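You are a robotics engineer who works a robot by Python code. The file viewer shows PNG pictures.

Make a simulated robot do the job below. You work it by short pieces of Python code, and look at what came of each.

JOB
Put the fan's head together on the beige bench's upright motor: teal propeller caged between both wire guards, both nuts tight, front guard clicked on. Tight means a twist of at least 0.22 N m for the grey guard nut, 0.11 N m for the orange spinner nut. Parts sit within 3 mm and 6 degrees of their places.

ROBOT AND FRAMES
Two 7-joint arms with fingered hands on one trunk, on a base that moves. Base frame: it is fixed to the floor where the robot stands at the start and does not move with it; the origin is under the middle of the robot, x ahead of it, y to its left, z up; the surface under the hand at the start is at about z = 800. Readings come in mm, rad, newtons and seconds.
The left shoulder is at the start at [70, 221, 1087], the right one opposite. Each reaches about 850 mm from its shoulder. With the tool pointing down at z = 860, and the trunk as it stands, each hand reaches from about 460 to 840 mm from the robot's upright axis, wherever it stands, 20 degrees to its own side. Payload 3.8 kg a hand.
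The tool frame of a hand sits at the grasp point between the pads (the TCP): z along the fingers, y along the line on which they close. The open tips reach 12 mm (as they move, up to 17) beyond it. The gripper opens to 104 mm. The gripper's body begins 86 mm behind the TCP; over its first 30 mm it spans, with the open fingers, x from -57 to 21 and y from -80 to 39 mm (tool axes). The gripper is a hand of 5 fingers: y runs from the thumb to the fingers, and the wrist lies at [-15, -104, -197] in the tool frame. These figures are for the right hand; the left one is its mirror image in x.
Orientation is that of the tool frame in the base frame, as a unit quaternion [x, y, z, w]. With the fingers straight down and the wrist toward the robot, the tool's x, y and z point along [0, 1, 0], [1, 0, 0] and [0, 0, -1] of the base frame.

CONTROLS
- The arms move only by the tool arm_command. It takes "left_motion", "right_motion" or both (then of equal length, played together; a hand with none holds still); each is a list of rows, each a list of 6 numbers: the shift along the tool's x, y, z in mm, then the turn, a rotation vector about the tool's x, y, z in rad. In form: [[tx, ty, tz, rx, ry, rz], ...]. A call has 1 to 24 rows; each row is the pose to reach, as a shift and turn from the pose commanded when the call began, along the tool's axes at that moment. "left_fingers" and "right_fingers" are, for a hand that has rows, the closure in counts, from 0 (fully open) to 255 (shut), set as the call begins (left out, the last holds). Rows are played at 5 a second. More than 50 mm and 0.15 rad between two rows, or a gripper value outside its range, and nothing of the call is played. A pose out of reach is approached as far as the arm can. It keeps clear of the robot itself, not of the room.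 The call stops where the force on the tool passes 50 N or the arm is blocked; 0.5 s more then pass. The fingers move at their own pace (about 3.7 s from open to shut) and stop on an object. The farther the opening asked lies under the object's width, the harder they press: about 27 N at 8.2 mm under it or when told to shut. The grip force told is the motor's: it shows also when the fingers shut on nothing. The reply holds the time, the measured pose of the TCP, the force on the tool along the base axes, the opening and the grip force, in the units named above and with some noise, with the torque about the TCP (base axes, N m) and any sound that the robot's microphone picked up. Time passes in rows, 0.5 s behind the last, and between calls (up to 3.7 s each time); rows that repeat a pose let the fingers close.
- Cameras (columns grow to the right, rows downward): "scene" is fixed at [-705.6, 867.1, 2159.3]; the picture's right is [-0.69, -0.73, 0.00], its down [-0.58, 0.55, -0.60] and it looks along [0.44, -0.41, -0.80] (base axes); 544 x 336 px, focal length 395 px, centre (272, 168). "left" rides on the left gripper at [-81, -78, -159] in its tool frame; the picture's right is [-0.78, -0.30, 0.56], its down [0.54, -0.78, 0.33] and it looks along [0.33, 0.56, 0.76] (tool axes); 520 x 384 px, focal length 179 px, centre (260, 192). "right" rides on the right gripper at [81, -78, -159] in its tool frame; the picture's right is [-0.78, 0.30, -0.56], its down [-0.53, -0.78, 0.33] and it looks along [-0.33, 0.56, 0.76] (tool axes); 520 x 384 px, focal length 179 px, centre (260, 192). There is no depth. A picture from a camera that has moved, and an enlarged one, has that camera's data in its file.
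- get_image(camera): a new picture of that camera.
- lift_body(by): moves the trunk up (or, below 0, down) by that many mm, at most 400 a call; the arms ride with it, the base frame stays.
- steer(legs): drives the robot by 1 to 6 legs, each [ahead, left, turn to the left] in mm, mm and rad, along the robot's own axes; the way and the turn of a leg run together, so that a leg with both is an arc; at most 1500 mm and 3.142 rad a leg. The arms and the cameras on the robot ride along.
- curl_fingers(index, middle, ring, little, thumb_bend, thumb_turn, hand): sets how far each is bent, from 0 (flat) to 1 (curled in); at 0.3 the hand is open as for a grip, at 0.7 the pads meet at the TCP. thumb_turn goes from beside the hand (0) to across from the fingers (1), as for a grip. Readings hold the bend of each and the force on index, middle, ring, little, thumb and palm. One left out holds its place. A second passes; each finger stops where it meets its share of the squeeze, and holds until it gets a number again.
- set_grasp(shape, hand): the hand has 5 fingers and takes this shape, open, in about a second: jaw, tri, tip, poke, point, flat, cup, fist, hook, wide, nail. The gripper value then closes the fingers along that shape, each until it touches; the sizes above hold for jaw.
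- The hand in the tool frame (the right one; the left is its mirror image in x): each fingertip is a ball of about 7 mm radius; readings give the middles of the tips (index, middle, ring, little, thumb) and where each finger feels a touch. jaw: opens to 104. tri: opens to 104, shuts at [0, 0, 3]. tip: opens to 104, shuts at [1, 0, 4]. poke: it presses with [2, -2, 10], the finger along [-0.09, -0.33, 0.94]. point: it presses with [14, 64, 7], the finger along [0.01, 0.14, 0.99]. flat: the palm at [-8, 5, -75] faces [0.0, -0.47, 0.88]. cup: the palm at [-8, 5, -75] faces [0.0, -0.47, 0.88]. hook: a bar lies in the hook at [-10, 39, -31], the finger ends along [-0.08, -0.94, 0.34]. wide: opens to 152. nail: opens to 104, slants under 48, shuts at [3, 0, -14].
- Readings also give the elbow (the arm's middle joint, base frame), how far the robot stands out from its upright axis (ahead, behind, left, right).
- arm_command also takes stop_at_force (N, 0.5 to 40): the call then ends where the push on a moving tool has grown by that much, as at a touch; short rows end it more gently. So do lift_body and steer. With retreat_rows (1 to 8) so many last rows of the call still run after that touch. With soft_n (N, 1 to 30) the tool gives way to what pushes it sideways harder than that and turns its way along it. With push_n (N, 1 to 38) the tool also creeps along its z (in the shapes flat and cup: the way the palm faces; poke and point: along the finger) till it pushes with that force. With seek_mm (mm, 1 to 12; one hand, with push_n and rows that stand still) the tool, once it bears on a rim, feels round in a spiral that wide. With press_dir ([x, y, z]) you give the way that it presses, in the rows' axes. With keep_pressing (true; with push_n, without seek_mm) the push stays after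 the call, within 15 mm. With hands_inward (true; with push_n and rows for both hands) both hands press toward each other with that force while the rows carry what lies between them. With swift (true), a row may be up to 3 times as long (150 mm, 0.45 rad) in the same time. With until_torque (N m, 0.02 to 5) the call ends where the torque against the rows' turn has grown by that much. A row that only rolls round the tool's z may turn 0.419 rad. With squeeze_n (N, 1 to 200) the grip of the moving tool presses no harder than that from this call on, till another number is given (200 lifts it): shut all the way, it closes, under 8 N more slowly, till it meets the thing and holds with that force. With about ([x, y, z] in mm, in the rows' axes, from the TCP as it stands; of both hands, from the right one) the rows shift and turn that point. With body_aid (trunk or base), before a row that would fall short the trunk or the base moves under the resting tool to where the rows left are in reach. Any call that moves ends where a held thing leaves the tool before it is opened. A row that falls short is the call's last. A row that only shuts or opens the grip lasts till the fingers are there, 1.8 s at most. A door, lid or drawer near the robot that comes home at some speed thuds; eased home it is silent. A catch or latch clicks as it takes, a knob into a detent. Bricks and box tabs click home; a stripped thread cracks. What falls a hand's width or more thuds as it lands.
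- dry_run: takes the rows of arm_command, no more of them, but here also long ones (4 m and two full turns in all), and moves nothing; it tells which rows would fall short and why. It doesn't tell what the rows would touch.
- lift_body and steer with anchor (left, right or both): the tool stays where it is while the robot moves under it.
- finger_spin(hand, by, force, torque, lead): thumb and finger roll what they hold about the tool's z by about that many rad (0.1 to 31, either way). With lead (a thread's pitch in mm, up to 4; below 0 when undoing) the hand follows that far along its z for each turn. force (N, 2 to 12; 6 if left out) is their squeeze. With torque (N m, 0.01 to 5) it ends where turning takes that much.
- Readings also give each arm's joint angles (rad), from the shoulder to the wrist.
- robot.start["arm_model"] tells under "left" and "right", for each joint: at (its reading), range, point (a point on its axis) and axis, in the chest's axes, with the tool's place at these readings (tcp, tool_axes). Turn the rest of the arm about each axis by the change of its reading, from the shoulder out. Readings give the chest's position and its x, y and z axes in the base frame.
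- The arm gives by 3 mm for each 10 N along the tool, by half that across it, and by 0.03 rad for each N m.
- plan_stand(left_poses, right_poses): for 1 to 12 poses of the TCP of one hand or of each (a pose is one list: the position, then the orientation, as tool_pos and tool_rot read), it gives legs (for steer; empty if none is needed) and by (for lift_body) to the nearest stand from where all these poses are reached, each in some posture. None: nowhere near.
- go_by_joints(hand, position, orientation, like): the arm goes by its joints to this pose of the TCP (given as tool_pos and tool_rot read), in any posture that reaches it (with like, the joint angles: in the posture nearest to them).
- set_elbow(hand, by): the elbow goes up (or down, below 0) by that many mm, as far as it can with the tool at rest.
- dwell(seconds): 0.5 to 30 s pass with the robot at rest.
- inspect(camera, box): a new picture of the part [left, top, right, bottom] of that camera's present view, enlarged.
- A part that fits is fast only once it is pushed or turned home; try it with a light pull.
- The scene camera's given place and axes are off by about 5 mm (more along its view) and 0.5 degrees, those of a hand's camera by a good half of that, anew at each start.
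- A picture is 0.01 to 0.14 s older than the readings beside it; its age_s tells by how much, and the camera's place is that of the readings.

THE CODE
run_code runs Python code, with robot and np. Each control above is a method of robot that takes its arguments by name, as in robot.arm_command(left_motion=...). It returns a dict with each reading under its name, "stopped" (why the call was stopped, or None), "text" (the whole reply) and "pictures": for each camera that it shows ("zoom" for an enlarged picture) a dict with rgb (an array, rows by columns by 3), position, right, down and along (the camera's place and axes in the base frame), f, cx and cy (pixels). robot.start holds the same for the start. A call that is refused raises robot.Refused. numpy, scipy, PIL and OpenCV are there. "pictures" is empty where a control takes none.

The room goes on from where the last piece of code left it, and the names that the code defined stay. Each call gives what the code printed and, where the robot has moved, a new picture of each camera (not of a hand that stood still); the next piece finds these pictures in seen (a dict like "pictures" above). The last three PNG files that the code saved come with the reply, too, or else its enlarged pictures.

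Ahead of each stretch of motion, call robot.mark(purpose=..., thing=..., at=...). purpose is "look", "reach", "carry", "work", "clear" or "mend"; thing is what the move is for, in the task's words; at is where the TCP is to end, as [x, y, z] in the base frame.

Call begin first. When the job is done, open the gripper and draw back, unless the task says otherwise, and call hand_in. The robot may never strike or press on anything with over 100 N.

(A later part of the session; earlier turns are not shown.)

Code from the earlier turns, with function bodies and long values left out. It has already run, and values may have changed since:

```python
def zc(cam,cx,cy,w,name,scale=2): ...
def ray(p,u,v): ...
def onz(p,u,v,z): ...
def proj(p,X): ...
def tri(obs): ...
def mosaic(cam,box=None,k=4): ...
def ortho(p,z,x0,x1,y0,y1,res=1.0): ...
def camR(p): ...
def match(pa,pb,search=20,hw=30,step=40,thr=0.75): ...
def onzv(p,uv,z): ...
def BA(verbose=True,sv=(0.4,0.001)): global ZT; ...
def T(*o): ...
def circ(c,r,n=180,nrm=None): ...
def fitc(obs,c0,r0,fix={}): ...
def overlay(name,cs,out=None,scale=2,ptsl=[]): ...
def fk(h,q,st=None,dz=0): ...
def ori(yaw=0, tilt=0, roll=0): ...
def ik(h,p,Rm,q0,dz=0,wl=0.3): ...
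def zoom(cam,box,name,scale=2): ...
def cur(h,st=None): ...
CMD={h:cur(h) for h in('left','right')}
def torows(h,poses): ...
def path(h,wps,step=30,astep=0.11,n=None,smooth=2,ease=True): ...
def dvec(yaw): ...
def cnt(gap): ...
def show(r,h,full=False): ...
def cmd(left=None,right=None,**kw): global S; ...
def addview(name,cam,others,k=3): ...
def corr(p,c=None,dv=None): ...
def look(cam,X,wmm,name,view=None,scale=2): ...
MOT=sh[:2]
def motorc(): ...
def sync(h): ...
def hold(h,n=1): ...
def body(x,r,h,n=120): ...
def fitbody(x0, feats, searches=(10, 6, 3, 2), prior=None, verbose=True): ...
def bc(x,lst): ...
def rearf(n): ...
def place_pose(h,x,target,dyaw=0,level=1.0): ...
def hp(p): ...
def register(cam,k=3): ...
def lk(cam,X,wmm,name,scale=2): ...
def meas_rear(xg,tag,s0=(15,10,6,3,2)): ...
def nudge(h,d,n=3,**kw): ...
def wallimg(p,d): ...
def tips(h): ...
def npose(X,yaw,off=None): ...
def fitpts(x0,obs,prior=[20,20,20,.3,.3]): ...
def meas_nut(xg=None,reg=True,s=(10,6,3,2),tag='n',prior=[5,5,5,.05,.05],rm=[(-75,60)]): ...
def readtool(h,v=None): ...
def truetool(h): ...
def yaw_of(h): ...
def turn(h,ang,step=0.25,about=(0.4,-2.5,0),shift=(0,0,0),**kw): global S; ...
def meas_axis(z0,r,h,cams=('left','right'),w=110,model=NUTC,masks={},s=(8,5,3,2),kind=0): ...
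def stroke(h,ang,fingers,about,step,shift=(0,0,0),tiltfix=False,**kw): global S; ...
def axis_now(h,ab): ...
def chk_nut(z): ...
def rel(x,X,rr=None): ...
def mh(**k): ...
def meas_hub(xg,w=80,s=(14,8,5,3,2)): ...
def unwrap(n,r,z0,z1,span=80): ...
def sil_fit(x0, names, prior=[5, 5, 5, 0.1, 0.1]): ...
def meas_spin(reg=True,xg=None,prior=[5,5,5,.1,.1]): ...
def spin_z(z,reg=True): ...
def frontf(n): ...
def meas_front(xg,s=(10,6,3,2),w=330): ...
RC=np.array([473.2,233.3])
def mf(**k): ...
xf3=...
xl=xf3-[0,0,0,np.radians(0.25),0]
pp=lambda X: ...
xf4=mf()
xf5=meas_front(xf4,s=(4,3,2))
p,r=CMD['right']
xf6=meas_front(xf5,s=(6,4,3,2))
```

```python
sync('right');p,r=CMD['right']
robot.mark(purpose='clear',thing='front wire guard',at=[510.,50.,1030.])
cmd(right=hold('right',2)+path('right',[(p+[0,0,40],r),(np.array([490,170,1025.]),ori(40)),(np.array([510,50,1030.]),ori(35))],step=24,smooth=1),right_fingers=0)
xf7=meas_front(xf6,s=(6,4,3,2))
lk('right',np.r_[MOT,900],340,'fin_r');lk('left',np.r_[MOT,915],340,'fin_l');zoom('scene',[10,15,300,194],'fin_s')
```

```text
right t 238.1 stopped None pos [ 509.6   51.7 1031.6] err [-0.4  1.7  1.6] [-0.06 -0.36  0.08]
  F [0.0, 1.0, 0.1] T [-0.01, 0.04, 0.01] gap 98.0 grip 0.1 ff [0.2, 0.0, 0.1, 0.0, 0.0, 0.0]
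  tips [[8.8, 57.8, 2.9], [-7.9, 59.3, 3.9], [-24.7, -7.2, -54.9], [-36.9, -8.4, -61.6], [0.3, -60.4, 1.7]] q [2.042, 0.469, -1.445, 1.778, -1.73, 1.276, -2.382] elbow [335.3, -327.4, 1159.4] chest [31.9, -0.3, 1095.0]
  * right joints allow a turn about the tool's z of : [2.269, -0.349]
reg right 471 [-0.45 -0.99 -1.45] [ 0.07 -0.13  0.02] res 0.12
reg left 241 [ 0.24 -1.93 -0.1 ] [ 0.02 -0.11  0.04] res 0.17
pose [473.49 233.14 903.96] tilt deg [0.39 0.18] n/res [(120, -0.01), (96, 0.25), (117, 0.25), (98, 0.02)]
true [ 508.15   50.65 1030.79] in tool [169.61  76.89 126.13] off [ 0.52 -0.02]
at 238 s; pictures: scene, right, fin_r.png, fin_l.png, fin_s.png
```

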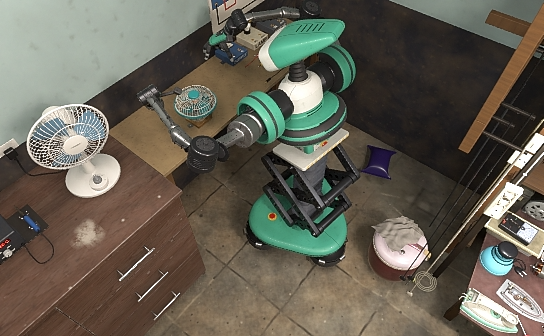

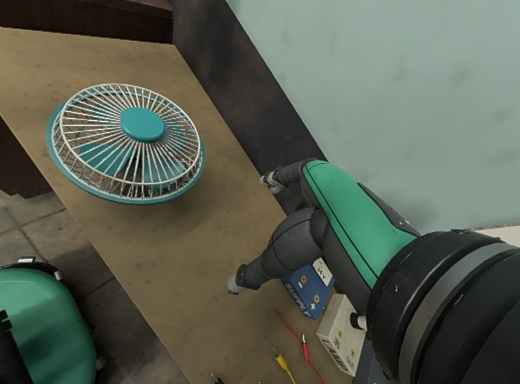

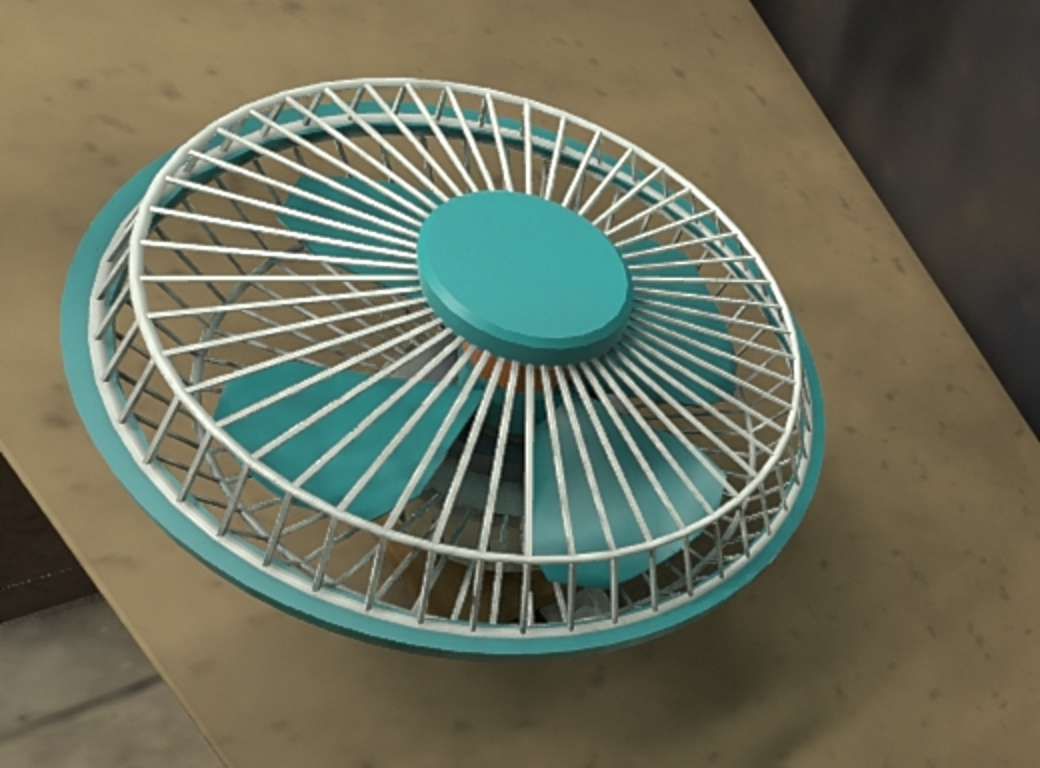

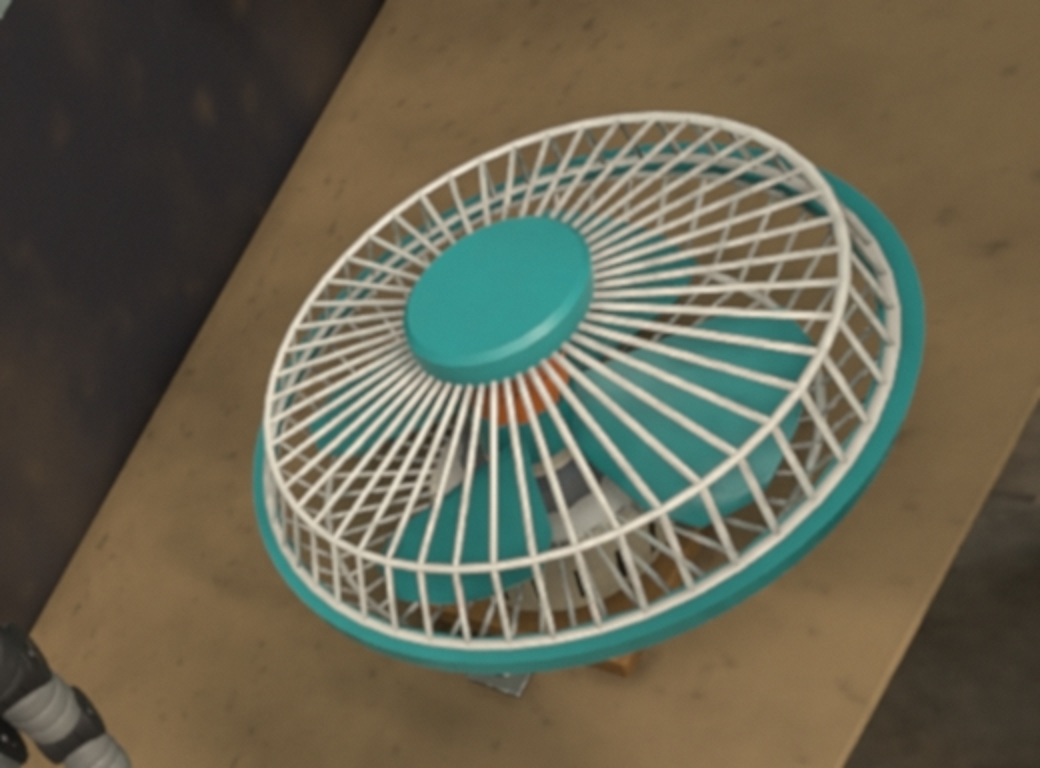

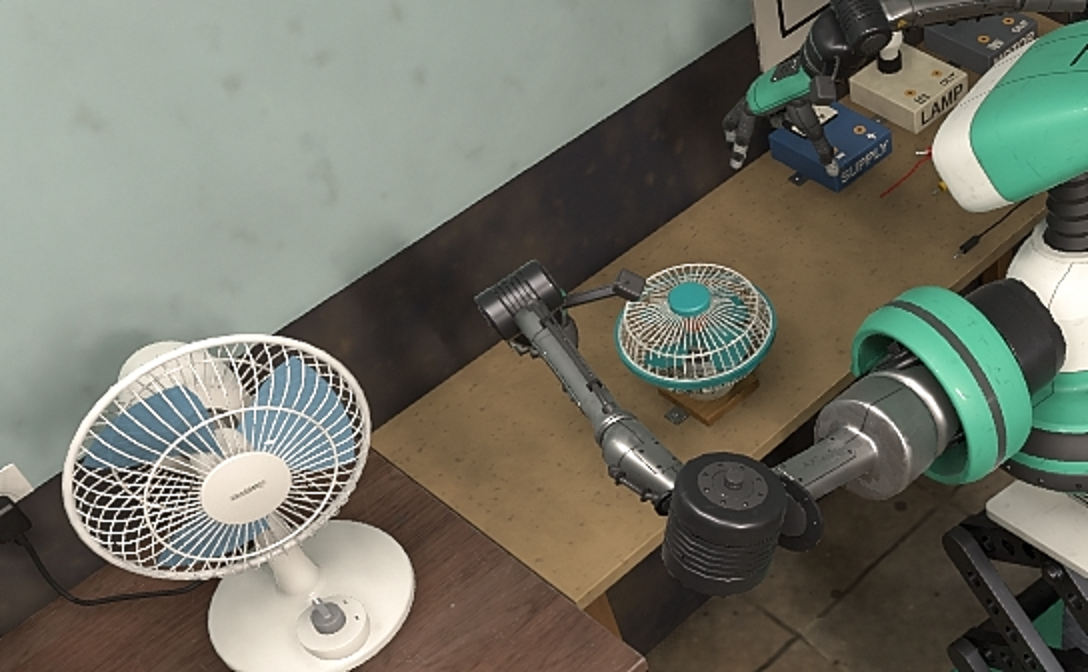

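Request:
hand_in()

```text
Handed in.
```

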